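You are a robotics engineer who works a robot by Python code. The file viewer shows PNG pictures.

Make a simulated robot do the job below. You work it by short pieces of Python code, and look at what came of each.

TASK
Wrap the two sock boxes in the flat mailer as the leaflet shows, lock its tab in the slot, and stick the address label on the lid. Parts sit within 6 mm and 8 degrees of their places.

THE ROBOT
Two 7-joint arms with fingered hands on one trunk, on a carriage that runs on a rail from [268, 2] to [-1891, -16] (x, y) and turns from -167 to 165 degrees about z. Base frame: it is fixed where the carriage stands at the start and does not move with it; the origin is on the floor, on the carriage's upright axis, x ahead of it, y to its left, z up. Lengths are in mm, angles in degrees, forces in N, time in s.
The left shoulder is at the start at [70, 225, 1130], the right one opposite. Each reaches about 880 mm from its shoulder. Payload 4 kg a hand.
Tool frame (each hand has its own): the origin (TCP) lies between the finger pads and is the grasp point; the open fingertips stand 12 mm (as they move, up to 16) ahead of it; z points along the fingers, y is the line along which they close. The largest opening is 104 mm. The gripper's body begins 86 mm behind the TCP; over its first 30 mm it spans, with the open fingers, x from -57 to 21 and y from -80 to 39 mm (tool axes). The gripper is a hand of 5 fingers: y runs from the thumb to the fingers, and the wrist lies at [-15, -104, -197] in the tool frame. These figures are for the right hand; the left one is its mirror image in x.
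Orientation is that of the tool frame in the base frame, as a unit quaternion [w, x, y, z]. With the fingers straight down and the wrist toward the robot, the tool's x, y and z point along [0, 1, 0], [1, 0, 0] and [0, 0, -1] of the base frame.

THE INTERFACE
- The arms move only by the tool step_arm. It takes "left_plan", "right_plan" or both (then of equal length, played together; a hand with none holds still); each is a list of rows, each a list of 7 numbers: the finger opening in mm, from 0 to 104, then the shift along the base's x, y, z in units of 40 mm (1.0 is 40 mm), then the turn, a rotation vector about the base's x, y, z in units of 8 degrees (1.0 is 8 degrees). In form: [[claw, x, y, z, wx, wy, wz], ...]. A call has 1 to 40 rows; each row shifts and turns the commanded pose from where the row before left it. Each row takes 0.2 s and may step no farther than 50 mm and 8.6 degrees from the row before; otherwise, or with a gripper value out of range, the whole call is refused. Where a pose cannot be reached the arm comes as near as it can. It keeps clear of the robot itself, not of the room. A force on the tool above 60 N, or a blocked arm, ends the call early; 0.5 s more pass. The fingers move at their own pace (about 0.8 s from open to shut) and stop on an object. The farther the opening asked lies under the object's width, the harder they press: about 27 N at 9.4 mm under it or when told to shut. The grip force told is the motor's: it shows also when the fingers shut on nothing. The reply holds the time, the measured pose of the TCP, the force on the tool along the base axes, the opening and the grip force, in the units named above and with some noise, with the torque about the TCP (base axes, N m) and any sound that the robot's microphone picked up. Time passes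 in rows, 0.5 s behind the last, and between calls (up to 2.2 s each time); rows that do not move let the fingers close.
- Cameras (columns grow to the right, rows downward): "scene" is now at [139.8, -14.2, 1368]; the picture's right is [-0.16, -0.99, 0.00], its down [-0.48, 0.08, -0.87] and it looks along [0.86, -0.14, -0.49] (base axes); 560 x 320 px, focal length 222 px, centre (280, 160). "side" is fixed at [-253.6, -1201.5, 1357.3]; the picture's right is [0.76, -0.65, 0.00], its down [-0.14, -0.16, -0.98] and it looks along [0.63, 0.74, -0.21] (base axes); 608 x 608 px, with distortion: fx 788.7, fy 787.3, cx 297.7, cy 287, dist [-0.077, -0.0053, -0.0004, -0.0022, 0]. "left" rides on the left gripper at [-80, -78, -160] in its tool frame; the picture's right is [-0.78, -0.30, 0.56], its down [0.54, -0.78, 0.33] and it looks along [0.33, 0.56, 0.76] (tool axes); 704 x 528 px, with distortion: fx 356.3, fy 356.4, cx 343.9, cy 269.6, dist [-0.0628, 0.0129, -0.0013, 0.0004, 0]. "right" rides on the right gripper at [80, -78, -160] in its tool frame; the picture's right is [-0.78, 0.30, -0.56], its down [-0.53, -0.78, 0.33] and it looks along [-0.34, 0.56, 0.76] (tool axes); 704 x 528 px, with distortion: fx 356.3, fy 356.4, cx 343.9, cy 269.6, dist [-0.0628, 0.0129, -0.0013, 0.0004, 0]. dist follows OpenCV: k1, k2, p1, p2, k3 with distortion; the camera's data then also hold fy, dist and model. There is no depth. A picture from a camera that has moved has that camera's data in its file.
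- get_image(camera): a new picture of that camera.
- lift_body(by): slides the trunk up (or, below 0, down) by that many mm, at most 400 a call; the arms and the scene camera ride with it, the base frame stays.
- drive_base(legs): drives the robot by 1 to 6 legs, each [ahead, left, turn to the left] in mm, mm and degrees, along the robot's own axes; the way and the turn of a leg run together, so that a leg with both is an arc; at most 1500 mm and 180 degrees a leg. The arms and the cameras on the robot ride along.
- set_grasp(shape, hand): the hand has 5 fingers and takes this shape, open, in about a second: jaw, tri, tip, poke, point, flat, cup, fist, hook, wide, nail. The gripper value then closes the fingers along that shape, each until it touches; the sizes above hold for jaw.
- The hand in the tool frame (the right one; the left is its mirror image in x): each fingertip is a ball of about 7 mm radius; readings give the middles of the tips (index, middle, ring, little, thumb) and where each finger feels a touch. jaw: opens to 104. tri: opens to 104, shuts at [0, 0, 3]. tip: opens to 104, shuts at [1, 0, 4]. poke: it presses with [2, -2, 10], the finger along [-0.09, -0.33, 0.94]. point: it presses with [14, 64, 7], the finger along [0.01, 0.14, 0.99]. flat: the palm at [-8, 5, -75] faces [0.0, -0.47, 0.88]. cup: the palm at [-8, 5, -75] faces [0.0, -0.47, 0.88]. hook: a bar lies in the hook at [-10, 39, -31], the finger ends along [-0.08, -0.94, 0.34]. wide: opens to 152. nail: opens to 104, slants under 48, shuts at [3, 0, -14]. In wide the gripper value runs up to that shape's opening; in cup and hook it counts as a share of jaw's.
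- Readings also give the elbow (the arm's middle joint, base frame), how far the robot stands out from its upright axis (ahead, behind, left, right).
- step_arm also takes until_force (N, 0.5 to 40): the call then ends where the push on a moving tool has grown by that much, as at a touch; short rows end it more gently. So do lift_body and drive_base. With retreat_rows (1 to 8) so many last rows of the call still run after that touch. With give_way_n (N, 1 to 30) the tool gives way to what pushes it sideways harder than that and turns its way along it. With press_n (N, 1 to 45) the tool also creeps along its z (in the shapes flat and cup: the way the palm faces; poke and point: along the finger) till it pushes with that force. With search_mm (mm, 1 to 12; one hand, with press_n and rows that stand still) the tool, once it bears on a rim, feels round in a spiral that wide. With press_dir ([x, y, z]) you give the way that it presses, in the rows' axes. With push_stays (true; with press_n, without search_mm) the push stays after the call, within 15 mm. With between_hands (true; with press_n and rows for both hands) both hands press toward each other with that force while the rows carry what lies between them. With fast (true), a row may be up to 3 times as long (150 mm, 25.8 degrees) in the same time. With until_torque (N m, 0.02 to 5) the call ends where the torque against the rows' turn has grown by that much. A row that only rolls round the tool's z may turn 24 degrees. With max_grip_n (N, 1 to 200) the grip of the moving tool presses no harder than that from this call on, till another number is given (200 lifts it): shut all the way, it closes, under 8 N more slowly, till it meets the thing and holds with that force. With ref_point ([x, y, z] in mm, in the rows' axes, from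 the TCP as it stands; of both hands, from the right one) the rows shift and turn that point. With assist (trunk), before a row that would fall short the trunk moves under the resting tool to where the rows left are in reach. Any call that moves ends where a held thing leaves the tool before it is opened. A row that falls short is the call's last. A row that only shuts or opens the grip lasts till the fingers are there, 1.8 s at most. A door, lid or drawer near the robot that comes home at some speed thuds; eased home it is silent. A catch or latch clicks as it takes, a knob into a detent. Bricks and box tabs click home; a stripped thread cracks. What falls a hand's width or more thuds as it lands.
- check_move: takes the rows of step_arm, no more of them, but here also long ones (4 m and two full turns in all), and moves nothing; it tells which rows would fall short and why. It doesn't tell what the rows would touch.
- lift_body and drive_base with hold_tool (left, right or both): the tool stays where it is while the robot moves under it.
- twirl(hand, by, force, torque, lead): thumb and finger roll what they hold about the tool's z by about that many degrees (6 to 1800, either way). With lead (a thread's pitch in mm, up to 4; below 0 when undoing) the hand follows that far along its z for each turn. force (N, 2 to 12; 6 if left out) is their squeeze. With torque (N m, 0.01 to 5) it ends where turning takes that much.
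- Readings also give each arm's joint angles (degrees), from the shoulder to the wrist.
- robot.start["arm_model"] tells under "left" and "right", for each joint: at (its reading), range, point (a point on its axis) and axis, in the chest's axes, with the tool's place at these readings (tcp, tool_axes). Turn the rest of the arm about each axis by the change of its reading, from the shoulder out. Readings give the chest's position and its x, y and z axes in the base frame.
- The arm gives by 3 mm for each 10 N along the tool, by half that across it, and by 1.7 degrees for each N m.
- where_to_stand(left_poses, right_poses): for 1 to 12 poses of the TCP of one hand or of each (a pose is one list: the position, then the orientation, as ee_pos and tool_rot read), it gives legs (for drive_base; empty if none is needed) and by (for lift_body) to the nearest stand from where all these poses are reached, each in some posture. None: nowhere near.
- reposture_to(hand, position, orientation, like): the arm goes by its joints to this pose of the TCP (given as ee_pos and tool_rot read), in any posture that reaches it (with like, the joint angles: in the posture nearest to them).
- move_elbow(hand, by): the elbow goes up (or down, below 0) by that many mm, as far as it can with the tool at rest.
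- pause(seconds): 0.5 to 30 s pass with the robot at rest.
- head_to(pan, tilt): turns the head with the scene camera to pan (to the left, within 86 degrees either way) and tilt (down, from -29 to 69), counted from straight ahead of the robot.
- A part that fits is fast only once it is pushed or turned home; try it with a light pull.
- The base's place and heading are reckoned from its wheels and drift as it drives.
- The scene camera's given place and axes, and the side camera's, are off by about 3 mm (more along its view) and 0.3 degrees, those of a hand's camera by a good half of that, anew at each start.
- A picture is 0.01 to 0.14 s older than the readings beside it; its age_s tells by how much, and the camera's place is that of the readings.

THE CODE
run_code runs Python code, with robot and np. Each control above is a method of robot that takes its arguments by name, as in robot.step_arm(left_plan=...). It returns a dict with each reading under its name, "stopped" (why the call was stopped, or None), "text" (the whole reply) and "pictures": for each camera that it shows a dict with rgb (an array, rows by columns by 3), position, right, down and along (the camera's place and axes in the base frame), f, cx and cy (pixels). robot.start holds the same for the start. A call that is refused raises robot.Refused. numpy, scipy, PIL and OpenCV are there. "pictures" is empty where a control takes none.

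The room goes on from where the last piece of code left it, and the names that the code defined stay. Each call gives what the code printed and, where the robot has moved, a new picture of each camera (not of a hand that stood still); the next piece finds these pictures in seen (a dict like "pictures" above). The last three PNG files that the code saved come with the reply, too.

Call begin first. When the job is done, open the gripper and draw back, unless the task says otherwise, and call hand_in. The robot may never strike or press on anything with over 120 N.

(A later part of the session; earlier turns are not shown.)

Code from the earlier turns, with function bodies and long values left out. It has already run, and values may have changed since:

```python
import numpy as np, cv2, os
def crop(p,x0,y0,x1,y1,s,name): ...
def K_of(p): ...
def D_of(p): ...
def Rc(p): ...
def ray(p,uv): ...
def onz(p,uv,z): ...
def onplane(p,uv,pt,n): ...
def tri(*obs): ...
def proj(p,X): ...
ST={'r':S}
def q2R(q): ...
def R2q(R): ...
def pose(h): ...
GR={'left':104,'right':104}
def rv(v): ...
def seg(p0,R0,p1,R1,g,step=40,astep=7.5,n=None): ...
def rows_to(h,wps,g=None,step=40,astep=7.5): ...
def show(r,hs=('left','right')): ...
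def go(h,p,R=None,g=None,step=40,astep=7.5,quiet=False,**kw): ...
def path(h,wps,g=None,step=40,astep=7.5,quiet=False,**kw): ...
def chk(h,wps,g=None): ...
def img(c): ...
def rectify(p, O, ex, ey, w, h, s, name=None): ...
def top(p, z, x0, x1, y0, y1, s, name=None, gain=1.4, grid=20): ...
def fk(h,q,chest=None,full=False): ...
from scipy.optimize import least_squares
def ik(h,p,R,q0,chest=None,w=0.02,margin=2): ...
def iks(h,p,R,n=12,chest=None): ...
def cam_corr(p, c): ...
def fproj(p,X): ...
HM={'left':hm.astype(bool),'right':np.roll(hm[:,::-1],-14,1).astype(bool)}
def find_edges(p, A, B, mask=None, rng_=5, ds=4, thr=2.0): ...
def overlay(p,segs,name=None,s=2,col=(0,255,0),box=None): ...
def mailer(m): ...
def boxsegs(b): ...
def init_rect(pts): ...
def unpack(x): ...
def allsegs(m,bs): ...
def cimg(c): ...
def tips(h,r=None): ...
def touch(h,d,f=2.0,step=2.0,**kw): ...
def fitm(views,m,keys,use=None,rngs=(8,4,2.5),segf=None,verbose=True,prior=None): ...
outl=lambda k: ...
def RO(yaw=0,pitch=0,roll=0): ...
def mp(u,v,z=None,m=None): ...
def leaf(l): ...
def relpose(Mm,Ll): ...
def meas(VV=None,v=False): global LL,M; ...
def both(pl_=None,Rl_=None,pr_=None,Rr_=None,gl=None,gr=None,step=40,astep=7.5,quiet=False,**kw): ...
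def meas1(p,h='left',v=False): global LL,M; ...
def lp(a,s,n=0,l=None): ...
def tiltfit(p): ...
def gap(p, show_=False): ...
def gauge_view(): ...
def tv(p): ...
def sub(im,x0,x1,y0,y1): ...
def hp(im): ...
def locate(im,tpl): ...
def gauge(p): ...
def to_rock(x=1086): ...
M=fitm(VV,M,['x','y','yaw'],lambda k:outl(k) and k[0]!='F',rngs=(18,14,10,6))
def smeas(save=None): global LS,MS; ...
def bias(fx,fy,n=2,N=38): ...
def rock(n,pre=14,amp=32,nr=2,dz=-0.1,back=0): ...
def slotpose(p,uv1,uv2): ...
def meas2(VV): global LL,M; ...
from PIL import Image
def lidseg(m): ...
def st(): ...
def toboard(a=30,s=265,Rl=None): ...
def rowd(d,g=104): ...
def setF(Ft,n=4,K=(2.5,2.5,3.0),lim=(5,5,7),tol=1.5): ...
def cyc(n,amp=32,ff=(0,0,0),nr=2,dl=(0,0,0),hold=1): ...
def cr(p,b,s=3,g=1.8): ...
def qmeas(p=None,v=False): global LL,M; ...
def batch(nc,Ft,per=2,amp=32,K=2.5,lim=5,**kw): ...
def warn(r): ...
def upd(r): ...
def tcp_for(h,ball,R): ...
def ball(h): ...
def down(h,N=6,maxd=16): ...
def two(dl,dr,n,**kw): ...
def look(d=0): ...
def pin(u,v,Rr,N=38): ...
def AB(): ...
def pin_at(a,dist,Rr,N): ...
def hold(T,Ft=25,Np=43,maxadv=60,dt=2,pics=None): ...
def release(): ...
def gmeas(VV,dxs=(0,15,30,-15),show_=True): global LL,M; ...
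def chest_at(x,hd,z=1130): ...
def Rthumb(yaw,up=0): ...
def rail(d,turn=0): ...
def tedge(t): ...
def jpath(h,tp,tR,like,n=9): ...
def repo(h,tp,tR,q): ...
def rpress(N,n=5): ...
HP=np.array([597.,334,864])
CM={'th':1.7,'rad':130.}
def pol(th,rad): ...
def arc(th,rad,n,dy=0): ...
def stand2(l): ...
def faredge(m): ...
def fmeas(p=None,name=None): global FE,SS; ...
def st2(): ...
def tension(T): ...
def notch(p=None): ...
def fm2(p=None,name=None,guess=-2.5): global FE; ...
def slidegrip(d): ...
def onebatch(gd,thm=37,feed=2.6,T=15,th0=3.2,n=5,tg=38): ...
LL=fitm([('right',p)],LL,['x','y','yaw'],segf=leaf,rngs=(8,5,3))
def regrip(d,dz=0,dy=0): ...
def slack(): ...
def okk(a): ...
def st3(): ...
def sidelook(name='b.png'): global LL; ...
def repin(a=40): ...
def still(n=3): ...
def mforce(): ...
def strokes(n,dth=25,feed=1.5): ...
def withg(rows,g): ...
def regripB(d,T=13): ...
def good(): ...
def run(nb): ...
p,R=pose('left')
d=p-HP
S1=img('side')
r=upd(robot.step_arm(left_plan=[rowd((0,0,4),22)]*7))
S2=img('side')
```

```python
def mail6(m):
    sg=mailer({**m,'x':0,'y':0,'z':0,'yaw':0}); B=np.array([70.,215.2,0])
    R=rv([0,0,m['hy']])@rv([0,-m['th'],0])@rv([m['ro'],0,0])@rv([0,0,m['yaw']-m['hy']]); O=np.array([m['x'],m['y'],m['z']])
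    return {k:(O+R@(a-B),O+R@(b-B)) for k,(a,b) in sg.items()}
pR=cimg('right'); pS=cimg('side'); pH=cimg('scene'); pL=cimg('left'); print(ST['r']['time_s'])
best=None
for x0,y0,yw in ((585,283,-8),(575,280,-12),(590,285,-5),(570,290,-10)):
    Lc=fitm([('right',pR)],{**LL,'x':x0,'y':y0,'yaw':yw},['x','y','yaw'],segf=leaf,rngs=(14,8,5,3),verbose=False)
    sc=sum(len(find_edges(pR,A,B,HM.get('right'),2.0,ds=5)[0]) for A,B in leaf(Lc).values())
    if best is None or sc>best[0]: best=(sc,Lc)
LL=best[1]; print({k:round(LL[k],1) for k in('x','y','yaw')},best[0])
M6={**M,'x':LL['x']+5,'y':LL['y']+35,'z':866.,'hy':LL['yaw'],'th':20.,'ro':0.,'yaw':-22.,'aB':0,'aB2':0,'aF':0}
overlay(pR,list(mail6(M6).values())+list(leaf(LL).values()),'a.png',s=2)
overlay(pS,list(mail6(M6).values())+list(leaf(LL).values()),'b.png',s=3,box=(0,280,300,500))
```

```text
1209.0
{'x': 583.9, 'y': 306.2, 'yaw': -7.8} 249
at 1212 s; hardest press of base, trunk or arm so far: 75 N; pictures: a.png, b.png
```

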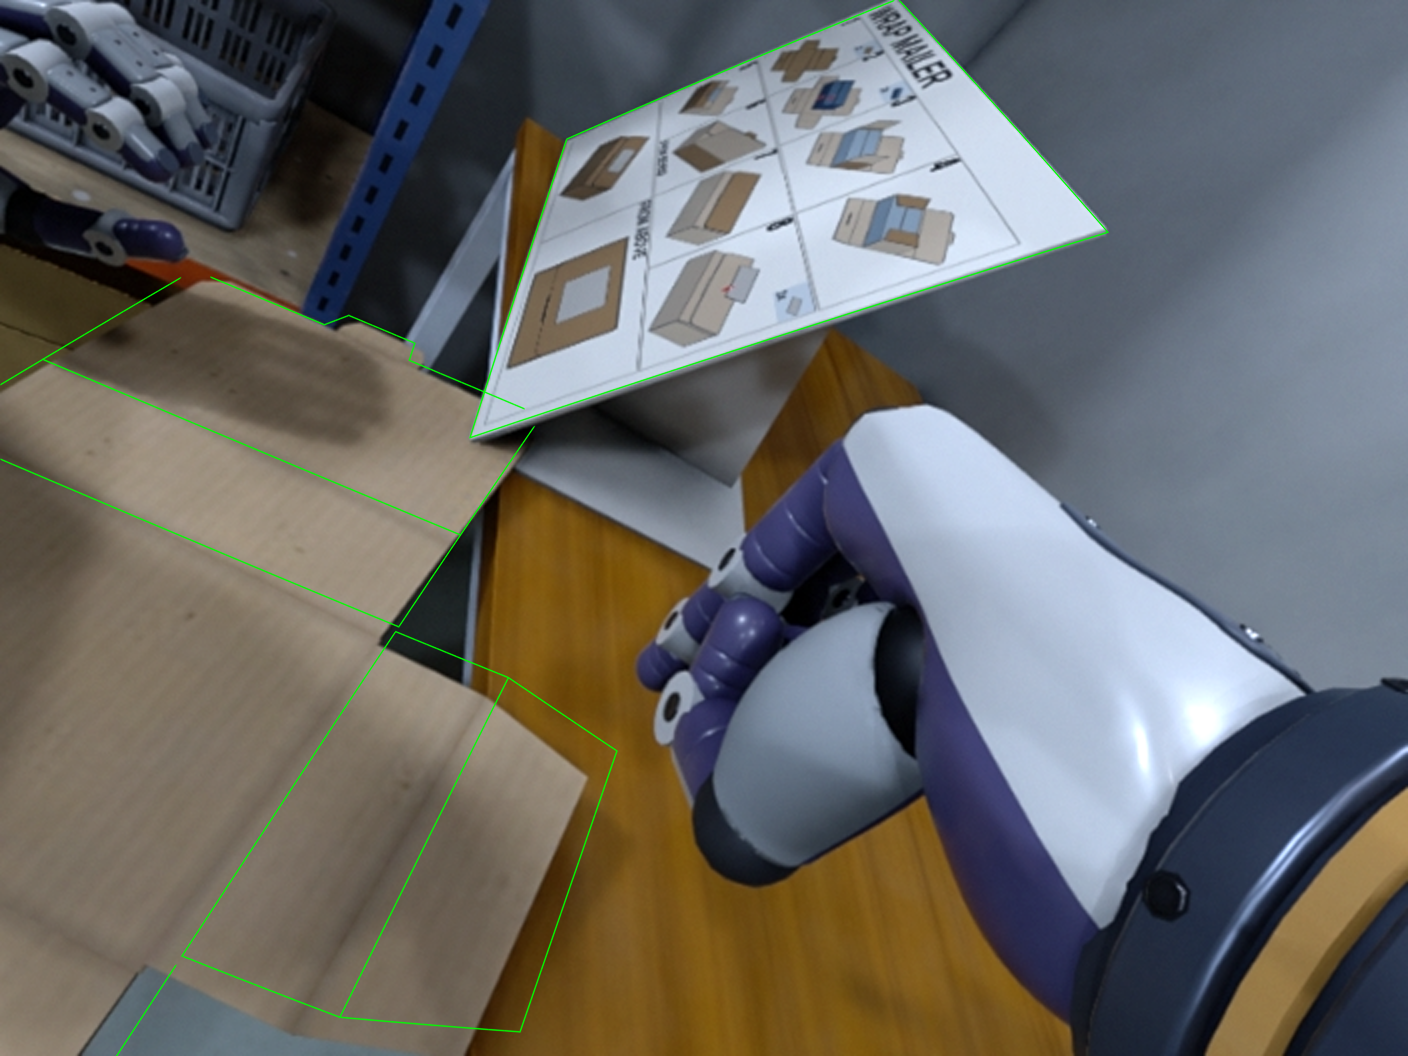

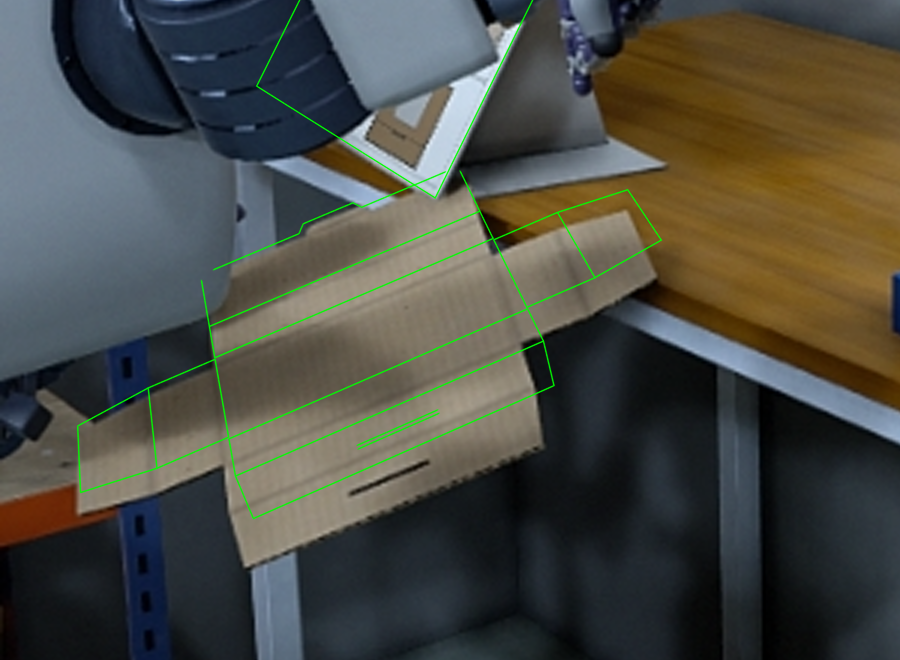

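```python
def m6p(u,v,m=None):
    m=m or M6; R=rv([0,0,m['hy']])@rv([0,-m['th'],0])@rv([m['ro'],0,0])@rv([0,0,m['yaw']-m['hy']]); return np.array([m['x'],m['y'],m['z']])+R@(np.array([u,v,0])-np.array([70.,215.2,0]))
dr=np.array([-4,3,-3.])
ga=m6p(-102.7-32,180)+dr; gb=m6p(-102.7+26,180)+dr; print(ga,gb,m6p(-201,49))
Rg=RO(-21,106); Rr=RO(76,22)
P=lp(24,0,0)+rv([0,0,LL['yaw']])@np.array([155,0,0])+[-3,3,0]; P[2]=870.5; tgt=tcp_for('right',P,Rr)
pl,Rl0=pose('left'); pr,Rr0=pose('right')
Lr=seg(pl,Rl0,np.array([ga[0],ga[1],870]),Rg,44,n=3)+seg(np.array([ga[0],ga[1],870]),Rg,ga,Rg,44,n=4)+[rowd((0,0,0),44)]*5
a1=tgt+[-10,-110,80]; a2=tgt+[0,-40,35]; a3=tgt+[0,0,6]
Rrw=seg(pr,Rr0,a1,Rr,104,n=4)+seg(a1,Rr,a2,Rr,104,n=2)+seg(a2,Rr,a3,Rr,104,n=2)+[rowd((0,0,-6))]*4
r=upd(robot.step_arm(left_plan=Lr,right_plan=Rrw)); GR['left']=44; st(); print(r['left_joint angles'],r['right_joint angles'])
pL=cimg('left'); overlay(pL,list(mail6(M6).values()),'a.png',s=2,box=(200,100,704,528))
```

```text
[394.3 386.5 792.2] [444.7 365.3 811.4] [293.5 286.1 762.2]
  t1217.6 None L[394.2, 386.1, 792.0] F[-0.5, 0.3, 0.5] | R[739.9, 311.1, 870.9] F[-1.0, -1.2, 19.3] tip[1.6, 1.0, 3.5] j2 1
[-14.5, 41.2, -26.5, 72.2, 26.7, 99.9, 16.2] [78.3, 0.8, -91.4, 48.4, 115.3, -25.9, -38.4]
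at 1218 s; hardest press of base, trunk or arm so far: 75 N; pictures: scene, right, left, side, a.png
```

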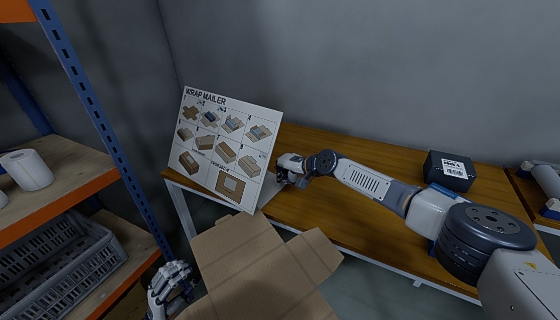

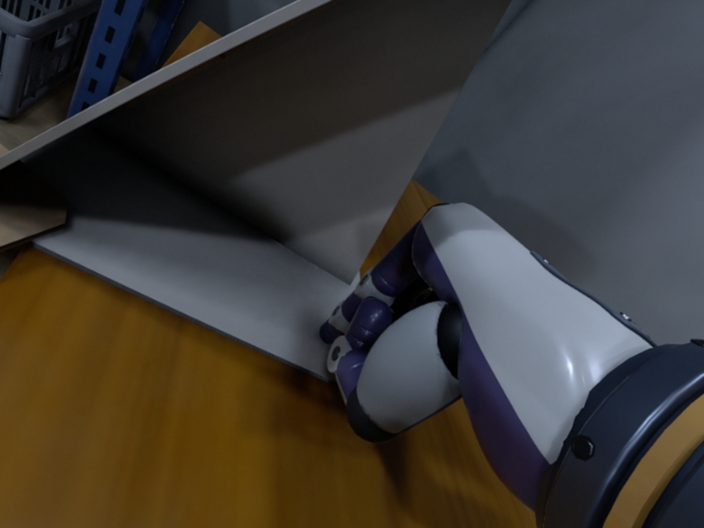

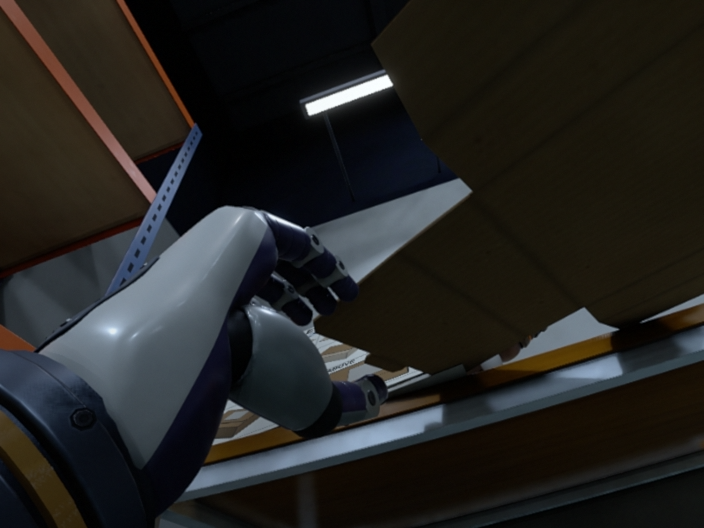

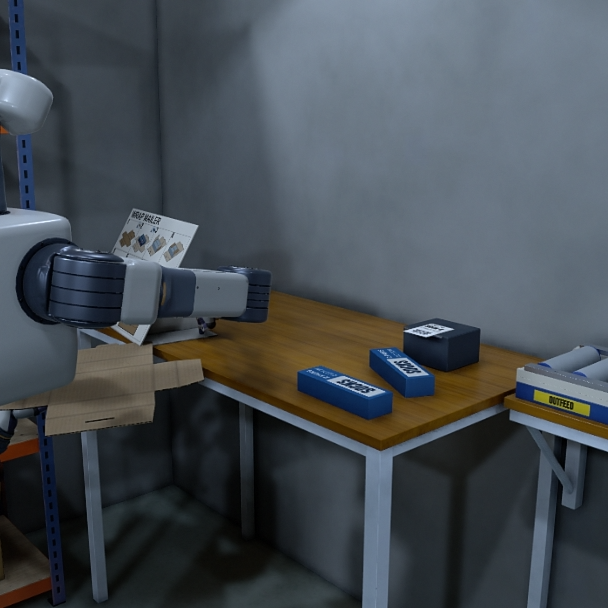

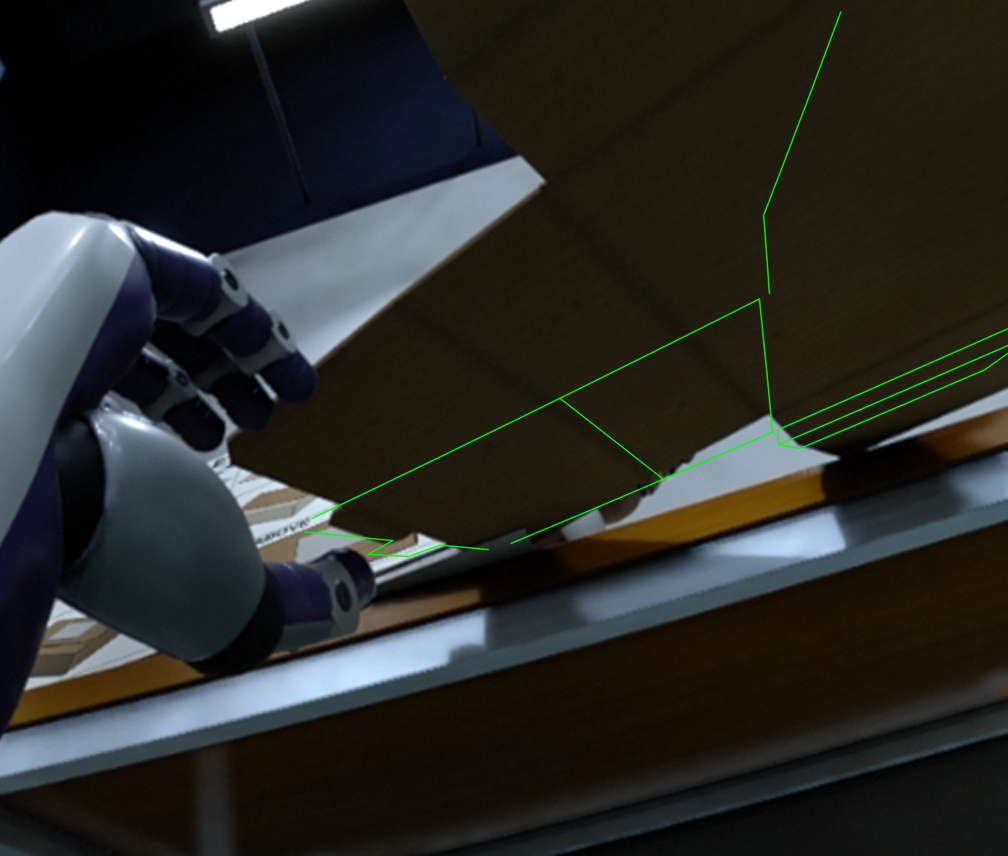

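```python
rpress(38,3); st(); PINP=pose('right')[0]
pR=cimg('right'); pS=cimg('side'); pH=cimg('scene'); pL=cimg('left')
Image.fromarray(cr(pH,(140,180,380,320),s=5,g=1.5)).save('a.png')
Image.fromarray(cr(pS,(0,300,240,450),s=5,g=1.4)).save('b.png')
Image.fromarray(cr(pL,(280,0,704,420),s=2,g=2.2)).save('c.png')
```

```text
t1221.9 None L[393.7, 386.0, 793.5] F[-0.6, -0.8, -0.2] | R[740.1, 308.9, 870.0] F[-2.6, -5.7, 33.8] tip[2.3, 4.7, 4.5] j2 1
at 1222 s; hardest press of base, trunk or arm so far: 75 N; pictures: scene, side, a.png, b.png, c.png
```

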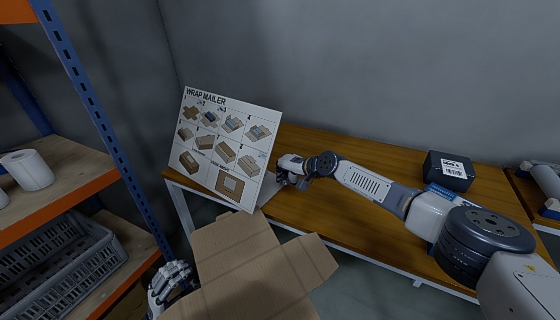

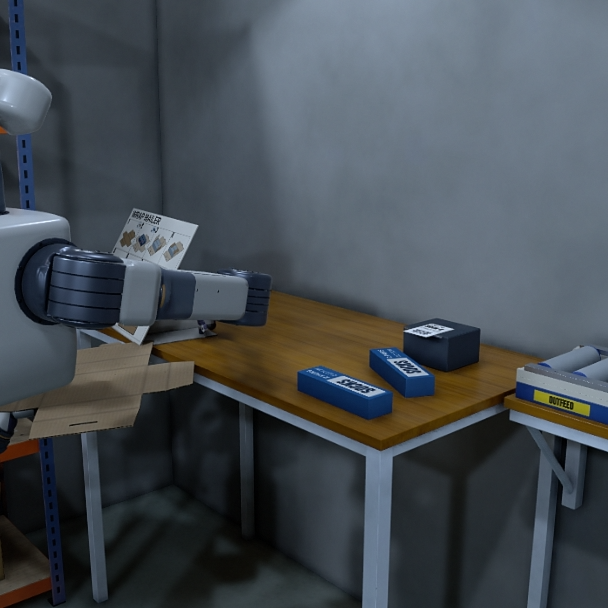

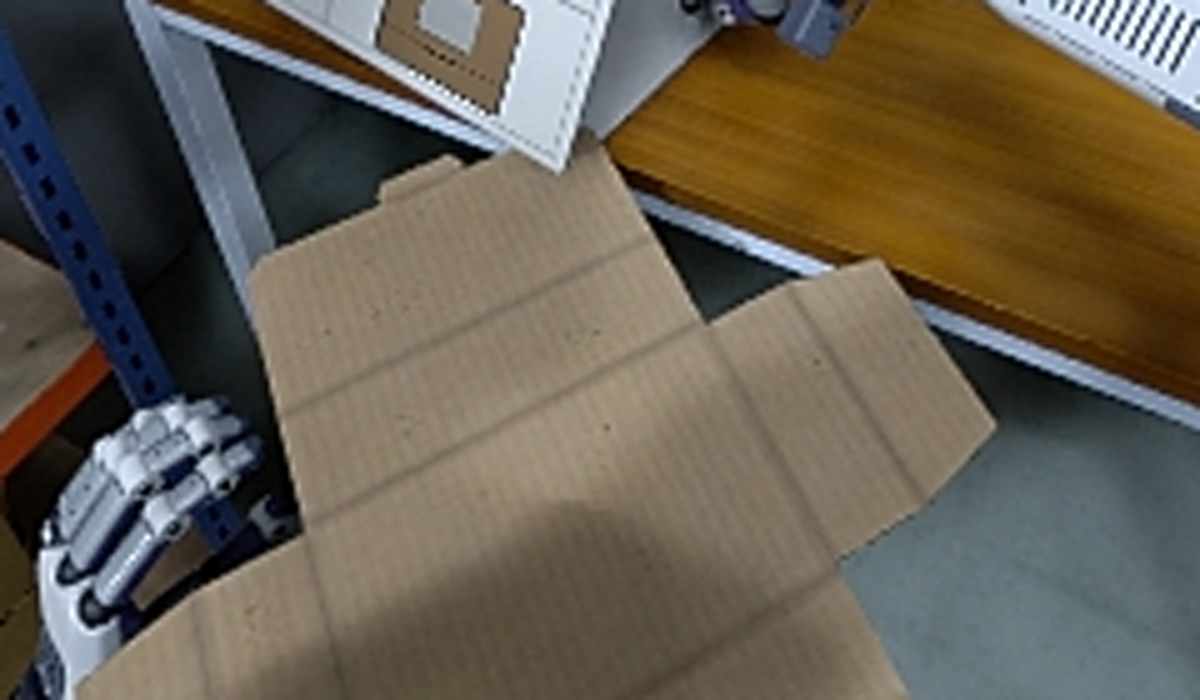

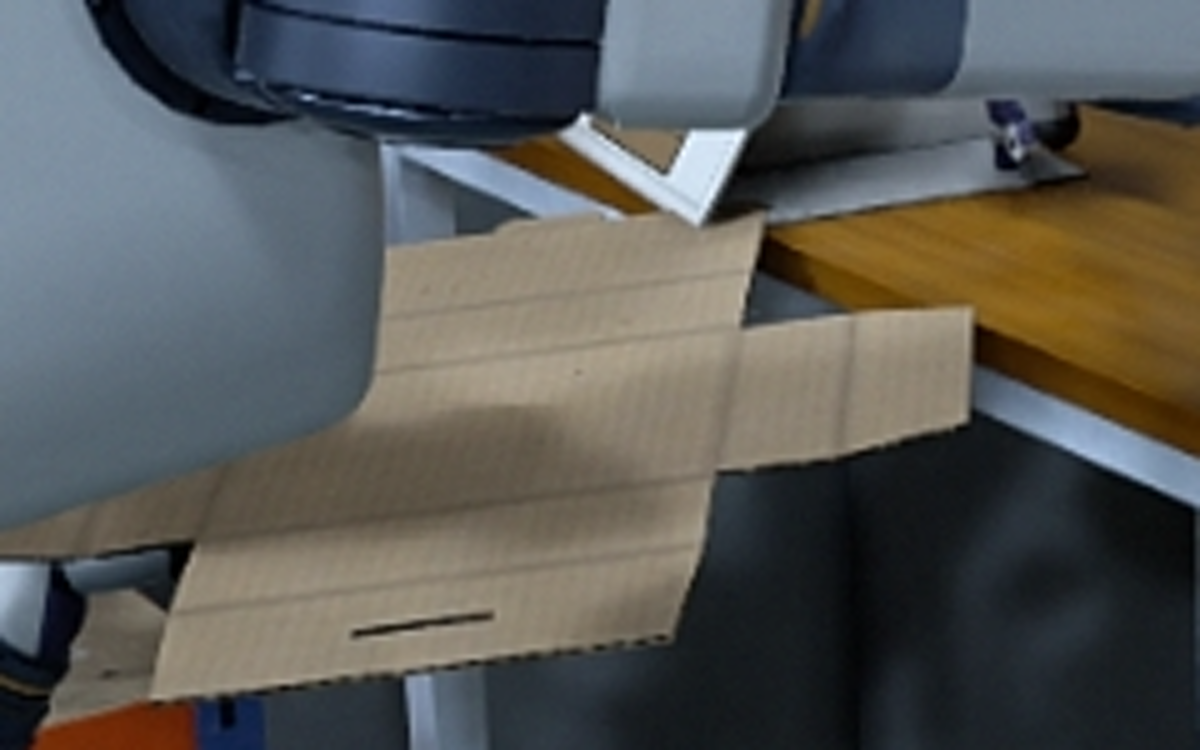

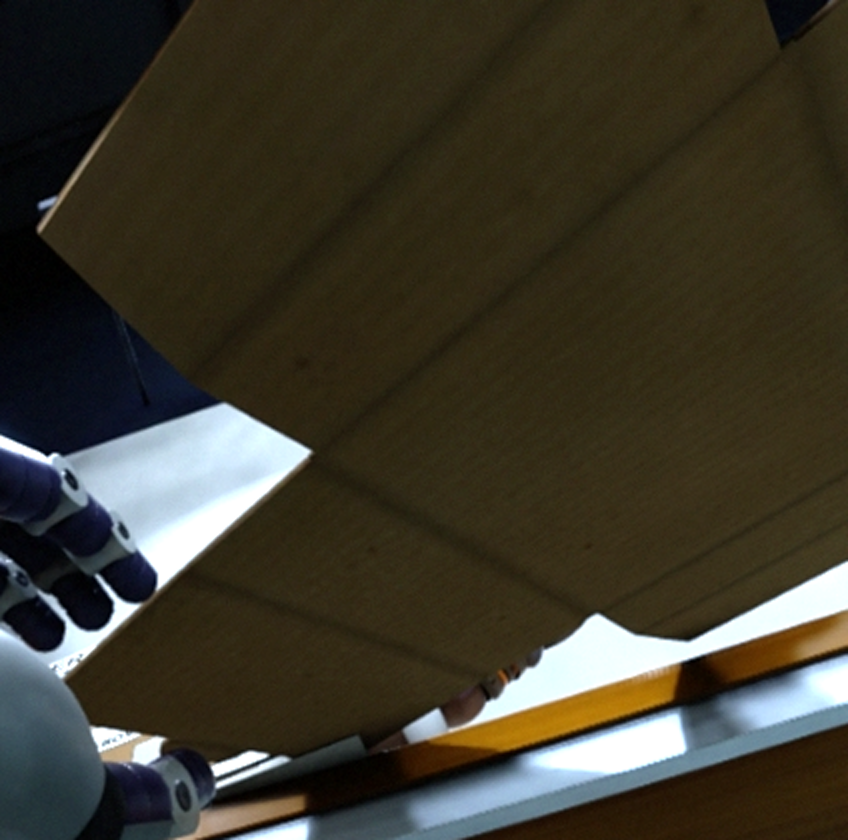

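```python
def m6pt(m,key,i): return mail6(m)[key][i]
obs=[(pL,('Ne',0),(300,116)),(pL,('Nwl',1),(376,189)),(pL,('Nwl',0),(436.5,226.5)),(pL,('Nwr',0),(671.5,24)),(pL,('Fwl',0),(578.5,306.5)),(pL,('Bdn',1),(314,340)),(pL,('Fe',0),(626.5,320)),
(pH,('Bdn',1),(190.4,234)),(pH,('Nwl',0),(201,287)),(pH,('Fwl',0),(281.6,244.6)),(pH,('Fe',0),(316.4,231.6)),(pH,('Fe',1),(339.4,265)),(pH,('Fwr',0),(307.2,292)),(pH,('Te',1),(216,217)),(pH,('Te',0),(230,210.6)),
(pS,('Fwl',0),(148.4,365.6)),(pS,('Fe',0),(195,361.4)),(pS,('Fe',1),(194,384.2)),(pS,('Fwr',0),(143.2,394.4)),(pS,('Nwr',0),(38.4,408.2)),(pS,('Se',1),(30,440)),(pS,('Se',0),(134.4,427.6))]
def mail6(m):
    sg=mailer({**m,'x':0,'y':0,'z':0,'yaw':0}); a,b=sg['Bdf']; dd=(b-a)/np.linalg.norm(b-a); ang=np.degrees(np.arctan2(dd[2],dd[1]))
    B=np.array([70.,*(sg['Bef'][0][1:])]); R=rv([0,0,m['hy']])@rv([0,-m['th'],0])@rv([m['ro'],0,0])@rv([0,0,m['yaw']-m['hy']])@rv([-ang,0,0]); O=np.array([m['x'],m['y'],m['z']])
    return {k:(O+R@(a-B),O+R@(b-B)) for k,(a,b) in sg.items()}
ks=['x','y','z','yaw','th','ro','aB','aB2','aS']; m0={**M6,'hy':-11.,'yaw':-40.,'th':8.,'aS':0}
x0=np.array([m0[k] for k in ks],float)
def res(x):
    sg=mail6({**m0,**dict(zip(ks,x))}); return np.concatenate([fproj(p,sg[k][i][None])[0]-uv for p,(k,i),uv in obs]+[(x-x0)*0.05])
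s=least_squares(res,x0,loss='soft_l1',f_scale=2); M6={**m0,**dict(zip(ks,map(float,s.x)))}; print({k:round(M6[k],1) for k in ks},np.median(abs(s.fun)))
V=[('scene',cimg('scene')),('side',cimg('side'))]; best=None
for dyw in (0,-3,-6,-9,-12):
    m=fitm(V,{**M6,'yaw':M6['yaw']+dyw},['yaw','th'],use=lambda k:k in('Fwl','Fdl','Fe','Fdr','Fwr','Swf','Sdf','Se','Bdn','Bwn','Bwf'),segf=mail6,rngs=(5,3),verbose=False)
    sc=sum(len(find_edges(p,A,B,None,1.5,ds=5)[0]) for h,p in V for k,(A,B) in mail6(m).items() if outl(k))
    print(dyw,round(m['yaw'],1),round(m['th'],1),sc)
    if best is None or sc>best[0]: best=(sc,m)
M7=best[1]; overlay(V[0][1],list(mail6(M7).values()),'a.png',s=4,box=(120,180,380,320))
rate=np.clip(M7['yaw']-M6['yaw'],-7,0); M8={**M7,'yaw':M7['yaw']+rate*0.7}
ga=m6p(-102.7-28,178,M8); gb=m6p(-102.7+24,178,M8); Rg=RO(M8['yaw'],90+max(M8['th']*0.8,4)); print(ga,gb,M8['yaw'])
pl,Rl0=pose('left'); mid=ga+rv([0,0,M8['yaw']])@np.array([-12,0,-12.])
rows=seg(pl,Rl0,mid,Rg,50,step=35,astep=8)+seg(mid,Rg,ga,Rg,50,n=1)+seg(ga,Rg,gb,Rg,50,n=3)
c=robot.check_move(left_plan=rows); print(c['text'][:200])
if 'short' not in c['text']:
    r=upd(robot.step_arm(left_plan=rows+[rowd((0,0,0),0)]*2)); GR['left']=0; show(r); print(r['left_fingertips'],r['left_joint angles'],r['left_elbow'])
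```

```text
{'x': 593.5, 'y': 338.1, 'z': 870.9, 'yaw': -36.9, 'th': 3.9, 'ro': -7.6, 'aB': 18.1, 'aB2': -31.4, 'aS': -7.3} 0.5790808709667488
0 -38.0 5.8 99
-3 -39.7 4.1 159
-6 -39.7 4.1 160
-9 -45.8 5.0 129
-12 -48.6 5.1 104
[420.  443.2 848. ] [458.5 408.9 854.7] -41.752065496979206
every row is in reach
left fingertips at the last pose, as now bent (base frame): [[456.0, 403.0, 883.0], [467.0, 416.0, 883.0], [475.0, 430.0, 883.0], [476.0, 449.0, 885.0], [462.0, 405.0, 824.0]]
t=1231.4 stopped=None
  left p=[457.6, 408.5, 855.8] q=[0.667, 0.624, 0.274, 0.302] F=[-0.3, 0.7, 3.3] T=[0.22, -0.08, 0.02] gap=0.0 gf=27.1
  right p=[740.8, 311.4, 869.7] q=[0.026, 0.121, 0.971, 0.206] F=[-0.2, -1.5, 32.4] T=[0.37, 0.03, 0.02] gap=0.0 gf=0.1
  left_touch: [[-5.9, -3.4, 3.6], [10.6, -3.4, 2.6], [29.1, -2.8, 0.3], [42.3, -2.4, -11.8], [-1.2, -6.7, 1.2]]
  right_touch: [[3.5, 6.9, 10.4], None, None, None, None]
[[-6.3, -0.3, 2.6], [9.5, 2.3, 3.3], [28.4, 1.9, 1.6], [42.6, 3.0, -11.5], [-0.1, -11.1, 3.0]] [-3.0, 55.2, -29.7, 76.2, 22.6, 88.1, 37.4] [80.1, 503.7, 929.2]
at 1231 s; hardest press of base, trunk or arm so far: 75 N; pictures: scene, left, side, a.png
```

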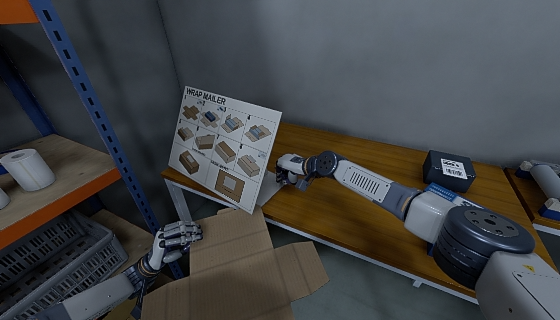

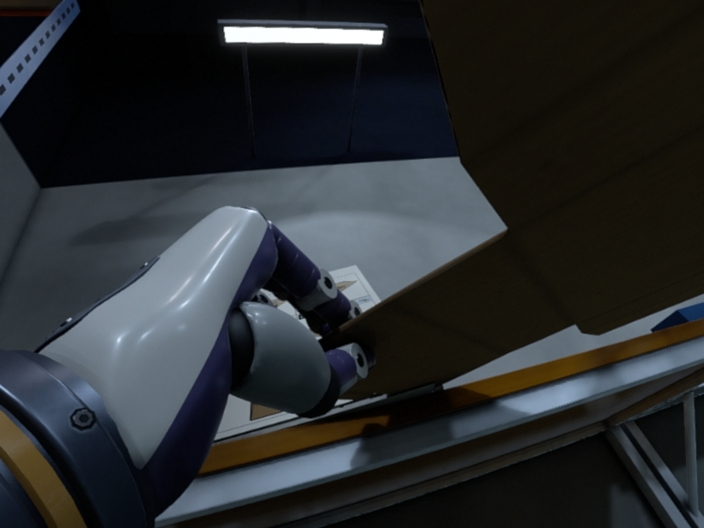

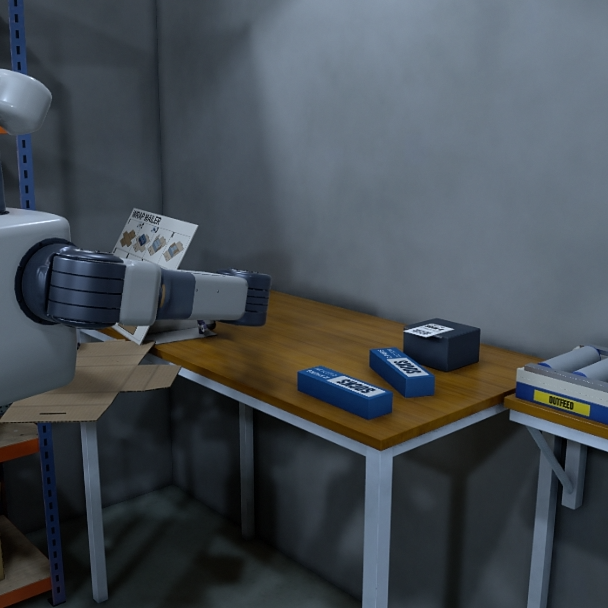

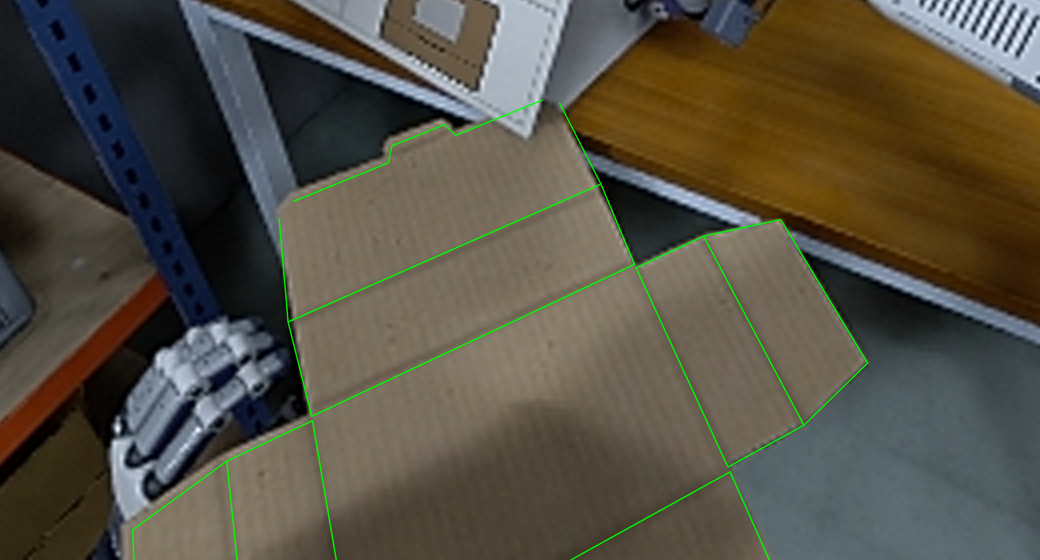

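```python
pR=cimg('right'); pS=cimg('side'); pH=cimg('scene'); pL=cimg('left')
Image.fromarray(cr(pH,(140,170,340,320),s=6,g=1.5)).save('a.png')
Image.fromarray(cr(pR,(0,100,200,300),s=5,g=2.4)).save('b.png')
Image.fromarray(cr(pL,(300,300,520,440),s=5,g=2.6)).save('c.png')
st()
```

```text
t1231.4 None L[457.6, 408.5, 855.8] F[-0.3, 0.7, 3.3] | R[740.8, 311.4, 869.7] F[-0.2, -1.5, 32.4] tip[2.3, 4.7, 4.5] j2 1
at 1232 s; hardest press of base, trunk or arm so far: 75 N; pictures: a.png, b.png, c.png
```

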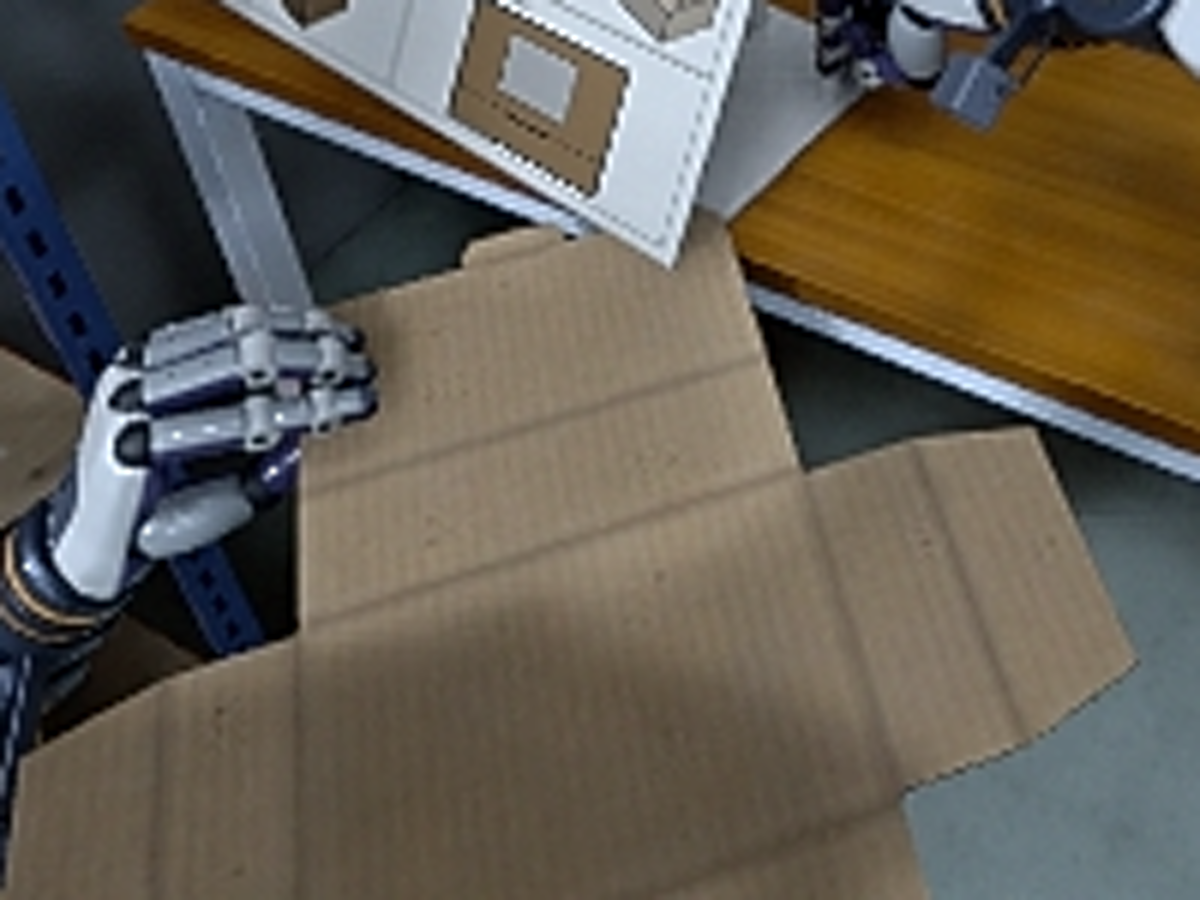

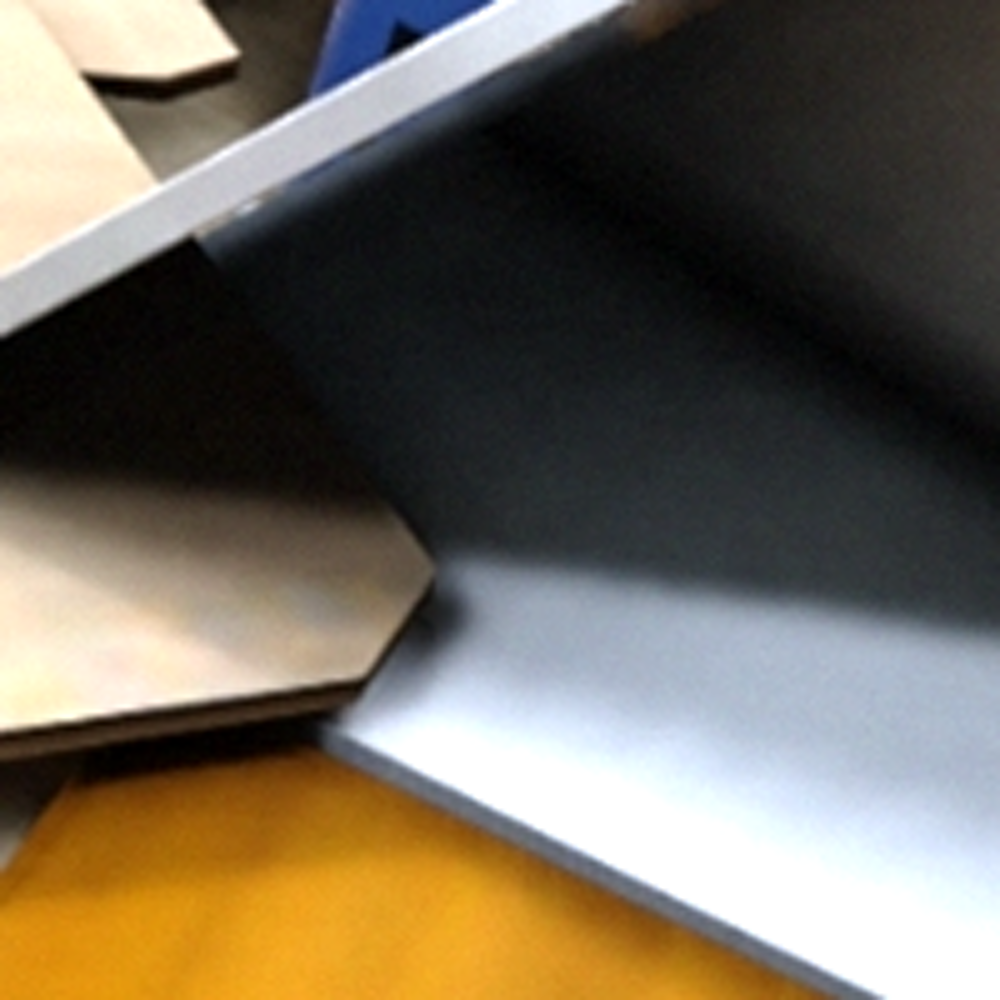

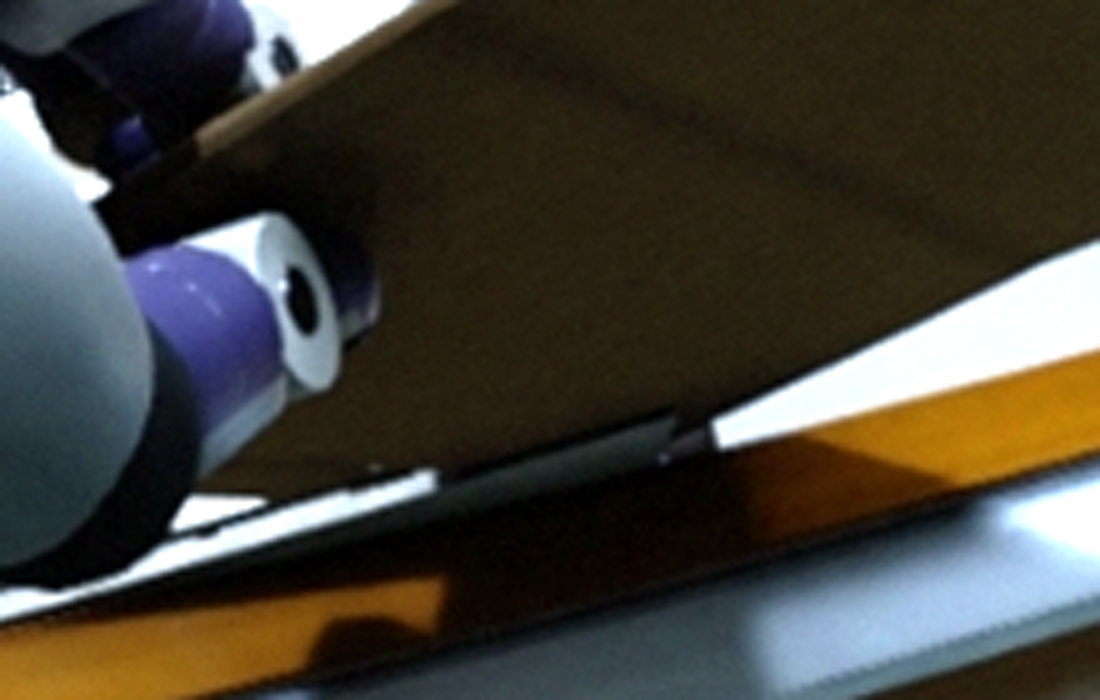

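```python
import inspect
PS={c:img(c) for c in ['scene','side','left','right']}
Image.fromarray(np.hstack([cr(PS['left'],(0,0,704,528),s=1.3,g=1.5),cr(PS['right'],(0,0,704,528),s=1.3,g=1.5)])).save('a.png')
Image.fromarray(cr(PS['scene'],(0,0,560,320),s=2.5,g=1.2)).save('b.png')
Image.fromarray(cr(PS['side'],(0,0,608,608),s=1.8,g=1.2)).save('c.png')
print({k:v for k,v in ST['r'].items() if k!='text'})
print(robot.start['text'] if 'text' in robot.start else '')
```

```text
9,  14]]], shape=(528, 704, 3), dtype=uint8)}, 'left': {'position': array([ 456.3,  101.2, 1335.4]), 'right': array([-0.3, -0.8, -0.6]), 'down': array([-0.8,  0.5, -0.3]), 'along': array([ 0.6,  0.3, -0.8]), 'f': 356.3, 'cx': 343.9, 'cy': 269.6, 'fy': 356.4, 'dist': array([-0.1,  0. , -0. ,  0. ,  0. ]), 'model': 'radial', 'age_s': 0.029, 'rgb': array([[[ 94, 108, 117],
        [ 95, 108, 117],
        [ 97, 109, 118],
        ...,
        [186, 205, 221],
        [185, 203, 220],
        [185, 204, 220]],

       [[ 96, 108, 118],
        [ 95, 107, 117],
        [ 95, 106, 117],
        ...,
        [187, 205, 222],
        [186, 204, 221],
        [185, 203, 221]],

       [[ 94, 106, 117],
        [ 95, 107, 117],
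        [ 95, 106, 117],
        ...,
        [185, 203, 220],
        [187, 205, 223],
        [188, 206, 225]],

       ...,

       [[ 12,  18,  25],
        [ 11,  16,  24],
        [ 12,  17,  26],
        ...,
        [ 80,  92, 114],
        [ 81,  94, 115],
        [ 80,  93, 114]],

       [[ 11,  17,  23],
        [ 12,  18,  25],
        [ 12,  17,  26],
        ...,
        [ 80,  93, 114],
        [ 80,  93, 113],
        [ 81,  93, 114]],

       [[ 11,  17,  23],
        [ 10,  17,  23],
        [ 11,  18,  25],
        ...,
        [ 80,  94, 115],
        [ 80,  93, 114],
        [ 78,  92, 112]]], shape=(528, 704, 3), dtype=uint8)}, 'side': {'position': array([ -253.6, -1201.5,  1357.3]), 'right': array([ 0.8, -0.6,  0. ]), 'down': array([-0.1, -0.2, -1. ]), 'along': array([ 0.6,  0.7, -0.2]), 'f': 788.7, 'cx': 297.7, 'cy': 287.0, 'fy': 787.3, 'dist': array([-0.1, -0. , -0. , -0. ,  0. ]), 'model': 'radial', 'age_s': 0.068, 'rgb': array([[[ 55,  62,  69],
        [ 56,  62,  70],
        [ 57,  62,  70],
        ...,
        [106, 119, 132],
        [106, 120, 132],
        [106, 121, 132]],

       [[ 55,  63,  70],
        [ 54,  61,  68],
        [ 55,  61,  69],
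        ...,
        [106, 120, 133],
        [105, 119, 132],
        [105, 118, 131]],

       [[ 55,  63,  70],
        [ 54,  61,  68],
        [ 56,  63,  70],
        ...,
        [106, 119, 132],
        [106, 119, 132],
        [107, 119, 132]],

       ...,

       [[ 61,  27,  10],
        [ 59,  24,   8],
        [ 60,  24,   9],
        ...,
        [ 51,  59,  66],
        [ 51,  59,  67],
        [ 50,  58,  65]],

       [[ 60,  25,   9],
        [ 60,  25,  10],
        [ 61,  26,  12],
        ...,
        [ 52,  59,  67],
        [ 51,  60,  67],
        [ 51,  60,  66]],

       [[ 61,  25,  11],
        [ 62,  27,  13],
        [ 59,  25,  12],
        ...,
        [ 51,  59,  67],
        [ 49,  58,  65],
        [ 50,  59,  65]]], shape=(608, 608, 3), dtype=uint8)}}, 'arm_model': {'left': {'at': [91.67, 36.51, -46.18, 104.9, 66.04, -115.17, 52.03], 'range': [[-66.0, 170.0], [-23.0, 147.0], [-147.0, 147.0], [2.0, 144.0], [-164.0, 164.0], [-115.0, 115.0], [-172.0, 172.0]], 'point': [[70.0, 155.0, 0.0], [70.0, 225.0, 0.0], [151.9, 285.7, 2.4], [351.3, 415.7, 22.1], [388.3, 351.2, 95.2], [429.3, 195.9, 242.1], [462.4, 195.9, 198.1]], 'axis': [[0.0, -1.0, 0.0], [-0.0291, 0.0, 0.9996], [-0.8034, -0.595, -0.0234], [0.4328, -0.5564, -0.7093], [-0.1887, 0.7134, -0.6748], [-0.6298, -0.6152, -0.4743], [-0.6017, 0.0003, 0.7987]], 'slides': [False, False, False, False, False, False, False], 'tcp': [533.7, 180.9, 44.8], 'tool_axes': [[0.0003, 1.0, -0.0002], [1.0, -0.0003, -0.0001], [-0.0001, -0.0002, -1.0]]}, 'right': {'at': [-23.19, 131.96, 28.43, 109.55, 99.06, -48.3, 47.2], 'range': [[-66.0, 170.0], [-23.0, 147.0], [-147.0, 147.0], [2.0, 144.0], [-164.0, 164.0], [-115.0, 115.0], [-172.0, 172.0]], 'point': [[70.0, -155.0, 0.0], [70.0, -225.0, 0.0], [96.8, -300.9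, 62.7], [178.4, -471.5, 208.6], [272.2, -427.1, 196.9], [447.3, -307.7, 147.9], [480.4, -307.7, 104.0]], 'axis': [[0.0, -1.0, 0.0], [-0.9192, 0.0, 0.3937], [0.2633, -0.7436, 0.6147], [-0.1801, 0.588, 0.7885], [0.805, 0.5488, -0.2254], [0.5866, -0.6793, 0.441], [0.6019, 0.0013, -0.7986]], 'slides': [False, False, False, False, False, False, False], 'tcp': [551.8, -292.4, -49.3], 'tool_axes': [[-0.001, 1.0, 0.0009], [1.0, 0.001, 0.0001], [0.0001, 0.0009, -1.0]]}}, "left joints allow a turn about the tool's z of": [270.0, -170.0], "right joints allow a turn about the tool's z of": [0.0, -20.0], 'right hand out of reach, approached as far as the arm can': "row 2 (row 2: the arm would meet the robot's body; short by 0.0 mm and 0.0 degrees)", 'left_mean force': [0.43, 0.06, 2.3], 'right_mean force': [-0.28, -1.27, 33.1], 'left_touch': [[-5.9, -3.4, 3.6], [10.6, -3.4, 2.6], [29.1, -2.8, 0.3], [42.3, -2.4, -11.8], [-1.2, -6.7, 1.2]], 'stopped in row 13 (left hand)': "the force on the tool changed by as much as was asked; the commanded pose now lies on the row's line, as far along as the tool got", 'stopped in row 8 (left hand)': "the force on the tool changed by as much as was asked; the commanded pose now lies on the row's line, as far along as the tool got", 'stopped in row 10 (left hand)': "the force on the tool changed by as much as was asked; the commanded pose now lies on the row's line, as far along as the tool got", 'stopped in row 12 (left hand)': "the force on the tool changed by as much as was asked; the commanded pose now lies on the row's line, as far along as the tool got", 'right_still pressing with': 40, 'right_touch': [[3.5, 6.9, 10.4], None, None, None, None], 'stopped in row 10 (right hand)': "the force on the tool changed by as much as was asked; the commanded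 pose now lies on the row's line, as far along as the tool got", 'the right upper arm leant on something, up to 78 N': '', 'hardest press of base, trunk or arm so far': '75 N', 'stops so far': 1, 'stopped in row 2 (right hand)': "the arm was blocked (upper arm on the robot's body); the commanded pose is now the measured one", 'the right upper arm leant on something, up to 43 N': '', 'stopped in row 8 (right hand)': "the force on the tool changed by as much as was asked; the commanded pose now lies on the row's line, as far along as the tool got", 'stopped in row 7 (left hand)': "the force on the tool changed by as much as was asked; the commanded pose now lies on the row's line, as far along as the tool got", 'left hand out of reach, approached as far as the arm can': 'row 1 (row 1: joint 3, 5 at its end (1 is at the shoulder); short by 18.0 mm and 5.0 degrees)', 'stopped in row 9 (right hand)': "the force on the tool changed by as much as was asked; the commanded pose now lies on the row's line, as far along as the tool got", 'stopped in row 11 (left hand)': "the force on the tool changed by as much as was asked; the commanded pose now lies on the row's line, as far along as the tool got", 'stopped in row 28 (left hand)': 'the held thing left the tool; the commanded pose is now the measured one'}
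time_s: 0.0
left_ee_pos: [535.3, 180.0, 1175.2]
left_tool_rot: [0.0, 0.707, 0.707, 0.0]
left_wrist_force: [-0.8, -0.3, -0.2]
left_wrist_torque: [-0.01, 0.02, -0.01]
left_finger_gap: 103.7
left_finger_force: 0.0
left_shape: jaw
left_fingertips: [[-5.9, 58.6, 2.9], [11.9, 58.8, 4.3], [27.9, 60.9, 0.3], [42.4, 56.9, -19.3], [-0.8, -58.9, 1.5]]
left_joint angles: [91.7, 36.5, -46.2, 104.9, 66.0, -115.2, 52.0]
left_elbow: [348.9, 417.3, 1147.3]
right_ee_pos: [551.6, -292.4, 1081.2]
right_tool_rot: [-0.001, 0.707, 0.707, 0.001]
right_wrist_force: [0.4, 0.2, 0.2]
right_wrist_torque: [0.0, 0.0, 0.02]
right_finger_gap: 103.7
right_finger_force: 0.0
right_shape: jaw
right_fingertips: [[6.8, 57.8, 1.9], [-10.6, 57.9, 4.2], [-27.3, 59.1, 0.0], [-43.2, 57.6, -18.3], [0.1, -59.1, 1.8]]
right_joint angles: [-23.2, 132.0, 28.4, 109.6, 99.1, -48.3, 47.2]
right_elbow: [178.3, -466.6, 1336.7]
trunk travel left (down, up): [-625.0, 315.0]
robot x, y, heading: [-0.6, 0.8, -0.3]
stands out: [628.0, 2113.0, 495.0, 553.0]
chest position: [0.6, 0.7, 1130.8]
chest axes: [[1.0, 0.0, 0.0], [0.0, 1.0, 0.0], [0.0, 0.0, 1.0]]
head pan, tilt: [-9.0, 29.1]
at 1232 s; hardest press of base, trunk or arm so far: 75 N; pictures: a.png, b.png, c.png
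```

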